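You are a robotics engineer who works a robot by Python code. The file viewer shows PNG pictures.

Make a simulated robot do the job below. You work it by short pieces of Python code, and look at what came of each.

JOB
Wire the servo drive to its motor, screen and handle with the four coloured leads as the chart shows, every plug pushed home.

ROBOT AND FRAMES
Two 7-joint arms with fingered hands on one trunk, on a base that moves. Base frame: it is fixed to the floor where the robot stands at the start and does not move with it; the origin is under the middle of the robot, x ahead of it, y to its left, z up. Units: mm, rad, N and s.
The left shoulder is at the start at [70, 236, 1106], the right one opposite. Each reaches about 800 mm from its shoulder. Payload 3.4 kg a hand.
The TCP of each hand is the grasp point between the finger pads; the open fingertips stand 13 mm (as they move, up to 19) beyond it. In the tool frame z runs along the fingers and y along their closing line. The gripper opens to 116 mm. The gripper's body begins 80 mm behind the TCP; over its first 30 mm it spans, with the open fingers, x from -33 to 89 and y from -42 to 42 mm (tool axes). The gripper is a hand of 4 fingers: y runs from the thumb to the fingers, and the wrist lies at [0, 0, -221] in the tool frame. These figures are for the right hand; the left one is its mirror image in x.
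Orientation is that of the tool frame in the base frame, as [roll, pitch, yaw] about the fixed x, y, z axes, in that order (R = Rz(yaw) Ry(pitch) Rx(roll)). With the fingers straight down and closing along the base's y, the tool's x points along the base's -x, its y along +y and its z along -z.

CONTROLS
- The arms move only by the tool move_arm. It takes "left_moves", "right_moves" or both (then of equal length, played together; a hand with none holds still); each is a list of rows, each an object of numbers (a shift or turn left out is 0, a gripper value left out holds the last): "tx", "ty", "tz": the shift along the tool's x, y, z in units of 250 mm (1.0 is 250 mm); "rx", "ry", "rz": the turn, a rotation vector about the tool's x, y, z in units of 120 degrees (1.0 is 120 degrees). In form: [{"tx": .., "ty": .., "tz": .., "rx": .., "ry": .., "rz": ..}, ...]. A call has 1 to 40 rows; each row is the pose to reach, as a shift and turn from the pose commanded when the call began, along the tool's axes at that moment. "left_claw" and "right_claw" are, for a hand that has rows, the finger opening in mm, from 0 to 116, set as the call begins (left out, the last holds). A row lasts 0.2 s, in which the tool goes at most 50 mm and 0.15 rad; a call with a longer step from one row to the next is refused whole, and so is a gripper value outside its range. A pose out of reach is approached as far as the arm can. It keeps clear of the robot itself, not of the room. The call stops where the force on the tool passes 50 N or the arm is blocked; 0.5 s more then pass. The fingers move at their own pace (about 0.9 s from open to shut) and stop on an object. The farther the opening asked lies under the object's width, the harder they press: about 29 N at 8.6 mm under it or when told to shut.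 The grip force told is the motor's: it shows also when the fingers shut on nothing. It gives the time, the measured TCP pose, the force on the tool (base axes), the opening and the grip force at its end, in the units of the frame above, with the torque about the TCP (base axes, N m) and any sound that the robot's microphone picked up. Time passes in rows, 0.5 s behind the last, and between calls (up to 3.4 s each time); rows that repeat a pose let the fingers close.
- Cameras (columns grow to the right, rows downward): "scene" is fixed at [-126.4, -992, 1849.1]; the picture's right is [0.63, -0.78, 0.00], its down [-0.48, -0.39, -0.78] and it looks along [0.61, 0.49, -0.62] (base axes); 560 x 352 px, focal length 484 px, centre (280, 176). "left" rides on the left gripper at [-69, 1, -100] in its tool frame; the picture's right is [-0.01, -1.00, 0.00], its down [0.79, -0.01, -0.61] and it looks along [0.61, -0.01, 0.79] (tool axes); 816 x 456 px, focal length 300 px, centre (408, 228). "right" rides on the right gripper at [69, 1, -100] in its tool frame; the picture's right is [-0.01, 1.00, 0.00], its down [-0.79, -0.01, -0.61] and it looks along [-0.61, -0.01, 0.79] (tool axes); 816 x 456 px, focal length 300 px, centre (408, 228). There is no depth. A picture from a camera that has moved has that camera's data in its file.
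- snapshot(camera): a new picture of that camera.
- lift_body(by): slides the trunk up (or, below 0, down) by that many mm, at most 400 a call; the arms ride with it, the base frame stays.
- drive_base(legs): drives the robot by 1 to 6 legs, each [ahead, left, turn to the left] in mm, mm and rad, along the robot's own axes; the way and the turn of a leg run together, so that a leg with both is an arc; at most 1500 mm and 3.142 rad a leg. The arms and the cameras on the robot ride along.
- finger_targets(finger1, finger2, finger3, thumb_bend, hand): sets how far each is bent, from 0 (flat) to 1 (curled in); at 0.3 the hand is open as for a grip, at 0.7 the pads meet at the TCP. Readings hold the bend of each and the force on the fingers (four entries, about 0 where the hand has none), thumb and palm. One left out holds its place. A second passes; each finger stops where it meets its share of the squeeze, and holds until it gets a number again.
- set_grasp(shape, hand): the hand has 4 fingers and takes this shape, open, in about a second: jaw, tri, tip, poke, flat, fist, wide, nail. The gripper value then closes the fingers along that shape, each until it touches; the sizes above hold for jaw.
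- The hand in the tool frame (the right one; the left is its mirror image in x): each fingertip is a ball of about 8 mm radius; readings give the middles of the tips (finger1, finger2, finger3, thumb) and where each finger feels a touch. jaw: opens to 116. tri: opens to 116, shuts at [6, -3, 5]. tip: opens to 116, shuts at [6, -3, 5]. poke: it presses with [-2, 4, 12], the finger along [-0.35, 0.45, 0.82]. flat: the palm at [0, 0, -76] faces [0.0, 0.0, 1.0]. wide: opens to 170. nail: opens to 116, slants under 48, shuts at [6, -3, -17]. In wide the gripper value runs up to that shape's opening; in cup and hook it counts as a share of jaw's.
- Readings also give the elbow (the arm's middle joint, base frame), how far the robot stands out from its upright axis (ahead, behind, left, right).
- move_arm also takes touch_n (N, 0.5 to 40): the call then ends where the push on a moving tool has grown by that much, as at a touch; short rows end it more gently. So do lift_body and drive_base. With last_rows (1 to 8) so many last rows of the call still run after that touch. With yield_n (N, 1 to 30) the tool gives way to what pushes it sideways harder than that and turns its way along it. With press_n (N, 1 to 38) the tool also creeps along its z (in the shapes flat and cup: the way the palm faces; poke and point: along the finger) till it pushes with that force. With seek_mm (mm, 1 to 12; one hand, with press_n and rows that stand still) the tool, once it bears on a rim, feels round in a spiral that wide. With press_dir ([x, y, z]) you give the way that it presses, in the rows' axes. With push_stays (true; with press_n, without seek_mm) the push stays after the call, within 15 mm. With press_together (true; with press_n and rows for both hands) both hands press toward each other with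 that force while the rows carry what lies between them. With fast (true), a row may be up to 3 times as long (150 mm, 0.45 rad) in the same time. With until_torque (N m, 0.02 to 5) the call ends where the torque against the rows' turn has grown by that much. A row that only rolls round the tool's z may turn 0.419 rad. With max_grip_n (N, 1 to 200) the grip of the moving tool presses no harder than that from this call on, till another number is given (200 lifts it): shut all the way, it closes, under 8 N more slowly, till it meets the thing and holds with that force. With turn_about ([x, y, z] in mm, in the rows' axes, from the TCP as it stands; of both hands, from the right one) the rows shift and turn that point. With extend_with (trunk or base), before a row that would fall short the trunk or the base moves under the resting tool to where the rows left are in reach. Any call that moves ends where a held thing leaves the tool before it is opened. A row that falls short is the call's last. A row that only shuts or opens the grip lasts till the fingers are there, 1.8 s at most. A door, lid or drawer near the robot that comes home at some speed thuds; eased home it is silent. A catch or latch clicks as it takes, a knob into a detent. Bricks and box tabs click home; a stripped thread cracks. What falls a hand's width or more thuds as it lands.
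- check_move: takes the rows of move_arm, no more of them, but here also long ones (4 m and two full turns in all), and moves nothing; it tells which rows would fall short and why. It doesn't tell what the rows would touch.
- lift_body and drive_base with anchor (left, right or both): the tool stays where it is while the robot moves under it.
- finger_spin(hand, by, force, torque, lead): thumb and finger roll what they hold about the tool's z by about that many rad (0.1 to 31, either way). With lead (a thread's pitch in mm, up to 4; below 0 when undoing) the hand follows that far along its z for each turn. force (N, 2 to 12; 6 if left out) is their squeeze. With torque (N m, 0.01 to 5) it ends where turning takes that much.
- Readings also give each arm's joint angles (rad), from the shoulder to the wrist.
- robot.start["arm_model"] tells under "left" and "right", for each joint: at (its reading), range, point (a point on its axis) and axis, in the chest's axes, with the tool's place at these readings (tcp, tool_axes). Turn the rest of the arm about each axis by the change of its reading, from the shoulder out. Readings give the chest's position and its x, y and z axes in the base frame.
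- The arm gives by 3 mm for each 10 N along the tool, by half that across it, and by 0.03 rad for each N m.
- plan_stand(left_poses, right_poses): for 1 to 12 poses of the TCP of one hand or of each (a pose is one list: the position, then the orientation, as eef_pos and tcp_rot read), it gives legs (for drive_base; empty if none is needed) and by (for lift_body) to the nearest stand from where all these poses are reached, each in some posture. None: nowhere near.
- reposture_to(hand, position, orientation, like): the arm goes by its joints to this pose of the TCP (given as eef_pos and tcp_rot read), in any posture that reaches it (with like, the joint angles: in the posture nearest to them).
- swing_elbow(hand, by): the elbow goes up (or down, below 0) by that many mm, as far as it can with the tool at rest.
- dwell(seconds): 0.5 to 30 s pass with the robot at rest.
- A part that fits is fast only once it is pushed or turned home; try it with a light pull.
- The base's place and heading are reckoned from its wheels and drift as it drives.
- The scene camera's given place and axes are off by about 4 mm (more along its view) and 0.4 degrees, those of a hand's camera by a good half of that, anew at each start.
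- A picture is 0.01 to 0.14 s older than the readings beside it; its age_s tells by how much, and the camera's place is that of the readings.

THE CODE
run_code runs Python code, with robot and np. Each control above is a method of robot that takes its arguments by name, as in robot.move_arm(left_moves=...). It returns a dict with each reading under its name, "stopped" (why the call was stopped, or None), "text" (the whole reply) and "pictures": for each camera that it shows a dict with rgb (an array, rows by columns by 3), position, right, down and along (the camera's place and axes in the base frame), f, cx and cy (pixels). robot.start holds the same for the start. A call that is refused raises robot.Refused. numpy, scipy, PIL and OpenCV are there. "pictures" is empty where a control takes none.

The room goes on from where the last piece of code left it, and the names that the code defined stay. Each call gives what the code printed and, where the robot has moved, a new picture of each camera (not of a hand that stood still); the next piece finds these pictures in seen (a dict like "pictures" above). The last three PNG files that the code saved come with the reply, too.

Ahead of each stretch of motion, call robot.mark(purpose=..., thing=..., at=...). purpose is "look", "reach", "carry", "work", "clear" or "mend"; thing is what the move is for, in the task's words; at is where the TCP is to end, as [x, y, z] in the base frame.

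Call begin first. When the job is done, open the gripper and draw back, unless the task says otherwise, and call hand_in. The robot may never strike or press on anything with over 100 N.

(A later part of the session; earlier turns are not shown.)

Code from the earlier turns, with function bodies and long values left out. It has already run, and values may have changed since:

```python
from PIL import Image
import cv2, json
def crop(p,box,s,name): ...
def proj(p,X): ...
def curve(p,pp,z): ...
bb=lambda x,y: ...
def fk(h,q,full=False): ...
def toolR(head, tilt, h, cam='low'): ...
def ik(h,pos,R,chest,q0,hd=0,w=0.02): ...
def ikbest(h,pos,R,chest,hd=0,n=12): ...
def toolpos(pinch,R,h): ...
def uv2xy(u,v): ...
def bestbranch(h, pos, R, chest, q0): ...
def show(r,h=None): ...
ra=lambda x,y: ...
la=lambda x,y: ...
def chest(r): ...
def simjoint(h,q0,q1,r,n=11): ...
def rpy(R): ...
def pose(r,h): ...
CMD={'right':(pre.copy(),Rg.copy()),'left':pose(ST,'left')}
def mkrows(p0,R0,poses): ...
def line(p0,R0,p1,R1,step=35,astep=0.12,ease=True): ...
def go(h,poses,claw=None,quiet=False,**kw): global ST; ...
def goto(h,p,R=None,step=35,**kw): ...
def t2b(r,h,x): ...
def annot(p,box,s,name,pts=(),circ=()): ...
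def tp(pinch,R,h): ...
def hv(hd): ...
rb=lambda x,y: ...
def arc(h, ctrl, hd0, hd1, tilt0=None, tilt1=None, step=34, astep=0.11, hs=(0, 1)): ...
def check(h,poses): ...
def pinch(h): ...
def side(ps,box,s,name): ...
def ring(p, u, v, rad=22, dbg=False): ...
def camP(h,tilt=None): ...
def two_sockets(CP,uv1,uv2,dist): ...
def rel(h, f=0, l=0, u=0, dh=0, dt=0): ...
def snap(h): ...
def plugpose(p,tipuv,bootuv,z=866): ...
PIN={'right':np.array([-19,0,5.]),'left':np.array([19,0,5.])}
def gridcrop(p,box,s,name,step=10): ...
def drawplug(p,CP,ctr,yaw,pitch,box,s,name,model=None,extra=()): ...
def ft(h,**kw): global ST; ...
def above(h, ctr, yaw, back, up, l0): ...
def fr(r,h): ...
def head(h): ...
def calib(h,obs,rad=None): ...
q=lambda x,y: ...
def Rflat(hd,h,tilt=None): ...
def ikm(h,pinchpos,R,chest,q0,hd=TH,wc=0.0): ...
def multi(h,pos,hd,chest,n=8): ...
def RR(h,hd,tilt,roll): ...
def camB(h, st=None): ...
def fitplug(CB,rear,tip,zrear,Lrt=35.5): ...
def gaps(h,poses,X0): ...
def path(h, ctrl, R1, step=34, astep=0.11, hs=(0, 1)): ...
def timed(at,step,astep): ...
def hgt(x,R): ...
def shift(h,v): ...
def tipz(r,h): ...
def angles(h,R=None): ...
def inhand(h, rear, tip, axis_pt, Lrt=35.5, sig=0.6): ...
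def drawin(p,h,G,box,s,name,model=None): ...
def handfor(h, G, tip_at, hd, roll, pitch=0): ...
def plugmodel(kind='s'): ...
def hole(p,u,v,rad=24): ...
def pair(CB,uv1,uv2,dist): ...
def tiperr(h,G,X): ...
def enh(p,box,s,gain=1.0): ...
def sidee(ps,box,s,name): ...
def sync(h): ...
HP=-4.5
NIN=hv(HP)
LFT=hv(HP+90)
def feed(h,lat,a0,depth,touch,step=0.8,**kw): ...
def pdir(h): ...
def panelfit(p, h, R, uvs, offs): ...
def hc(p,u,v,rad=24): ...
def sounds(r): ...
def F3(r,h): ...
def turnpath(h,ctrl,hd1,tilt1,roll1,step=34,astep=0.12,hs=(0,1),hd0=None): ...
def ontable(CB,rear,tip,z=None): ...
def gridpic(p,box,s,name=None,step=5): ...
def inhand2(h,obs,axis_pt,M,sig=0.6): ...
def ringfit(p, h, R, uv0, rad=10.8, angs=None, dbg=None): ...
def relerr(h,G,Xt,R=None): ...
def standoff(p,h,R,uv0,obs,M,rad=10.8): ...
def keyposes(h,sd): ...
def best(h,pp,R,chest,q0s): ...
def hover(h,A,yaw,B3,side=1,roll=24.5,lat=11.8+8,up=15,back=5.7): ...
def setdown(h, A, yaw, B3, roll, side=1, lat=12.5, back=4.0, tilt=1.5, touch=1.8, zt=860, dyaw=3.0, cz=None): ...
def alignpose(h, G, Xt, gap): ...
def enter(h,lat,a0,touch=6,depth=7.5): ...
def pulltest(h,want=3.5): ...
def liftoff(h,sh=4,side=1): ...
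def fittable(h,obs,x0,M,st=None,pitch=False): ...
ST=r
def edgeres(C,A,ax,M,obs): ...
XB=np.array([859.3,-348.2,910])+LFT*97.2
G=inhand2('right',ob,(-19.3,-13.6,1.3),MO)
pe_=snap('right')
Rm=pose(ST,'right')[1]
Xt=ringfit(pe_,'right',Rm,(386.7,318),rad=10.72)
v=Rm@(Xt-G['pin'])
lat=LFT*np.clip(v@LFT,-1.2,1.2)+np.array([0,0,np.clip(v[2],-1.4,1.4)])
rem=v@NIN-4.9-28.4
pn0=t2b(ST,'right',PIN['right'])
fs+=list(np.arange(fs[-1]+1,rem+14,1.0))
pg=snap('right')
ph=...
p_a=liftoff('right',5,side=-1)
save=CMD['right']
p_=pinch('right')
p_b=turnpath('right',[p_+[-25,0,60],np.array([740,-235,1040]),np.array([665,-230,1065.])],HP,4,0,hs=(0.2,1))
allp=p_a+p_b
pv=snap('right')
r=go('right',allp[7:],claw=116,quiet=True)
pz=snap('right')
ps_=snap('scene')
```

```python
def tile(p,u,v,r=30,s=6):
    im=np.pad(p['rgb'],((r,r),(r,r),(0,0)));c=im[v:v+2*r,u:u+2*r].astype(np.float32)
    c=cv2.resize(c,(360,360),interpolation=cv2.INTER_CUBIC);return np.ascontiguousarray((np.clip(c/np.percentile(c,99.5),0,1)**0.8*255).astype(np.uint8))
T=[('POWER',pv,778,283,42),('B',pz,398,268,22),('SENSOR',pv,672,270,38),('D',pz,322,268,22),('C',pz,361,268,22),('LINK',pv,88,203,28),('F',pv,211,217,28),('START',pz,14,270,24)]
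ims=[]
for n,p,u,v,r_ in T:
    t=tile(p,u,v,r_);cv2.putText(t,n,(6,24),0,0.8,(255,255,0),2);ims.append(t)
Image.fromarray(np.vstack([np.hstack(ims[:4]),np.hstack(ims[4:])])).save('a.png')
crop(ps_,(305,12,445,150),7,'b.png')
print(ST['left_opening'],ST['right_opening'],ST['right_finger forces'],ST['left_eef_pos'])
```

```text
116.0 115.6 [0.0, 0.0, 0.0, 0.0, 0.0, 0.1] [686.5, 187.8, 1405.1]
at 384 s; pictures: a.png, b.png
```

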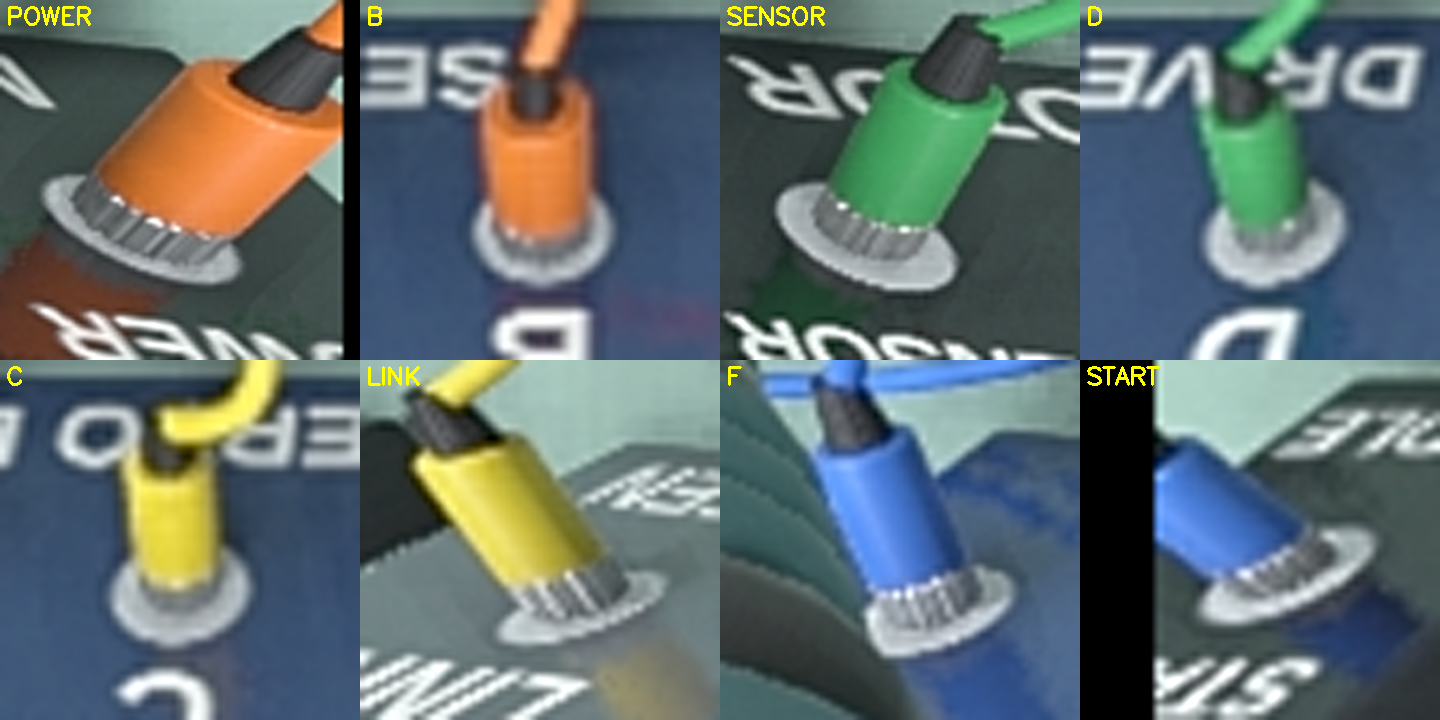

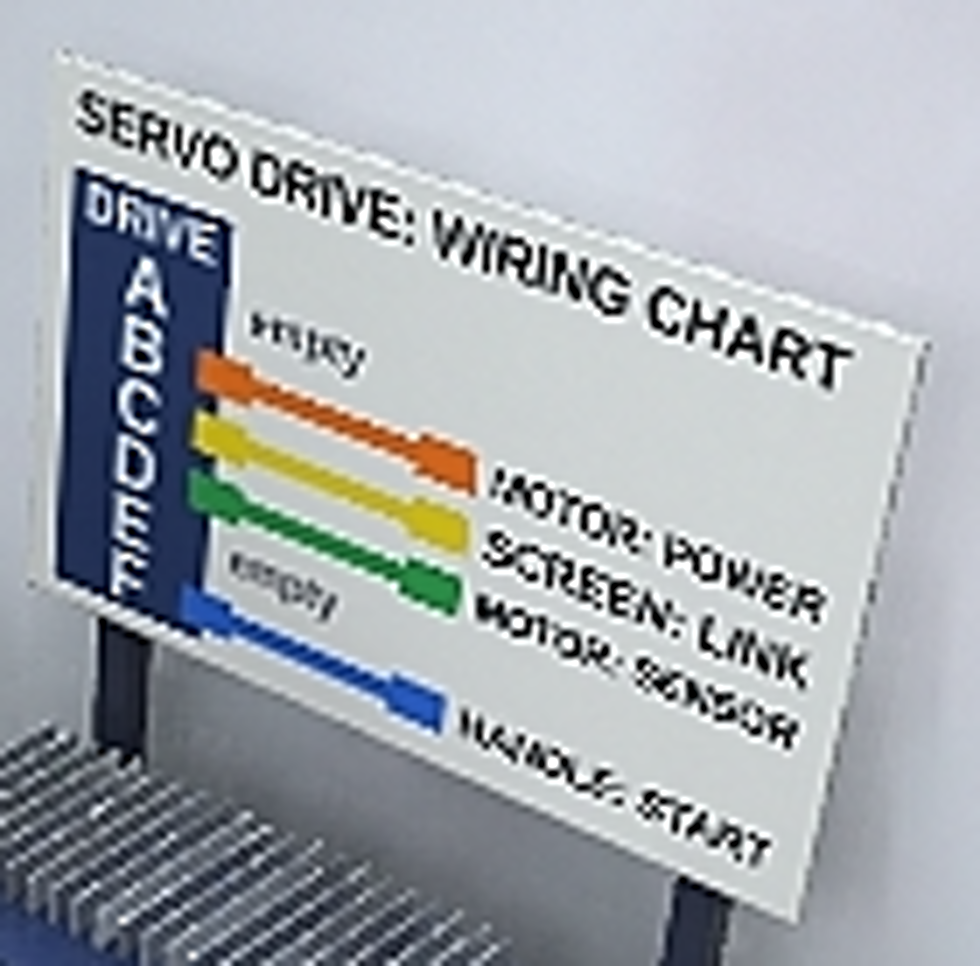

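Request:
hand_in()

```text
Handed in.
```

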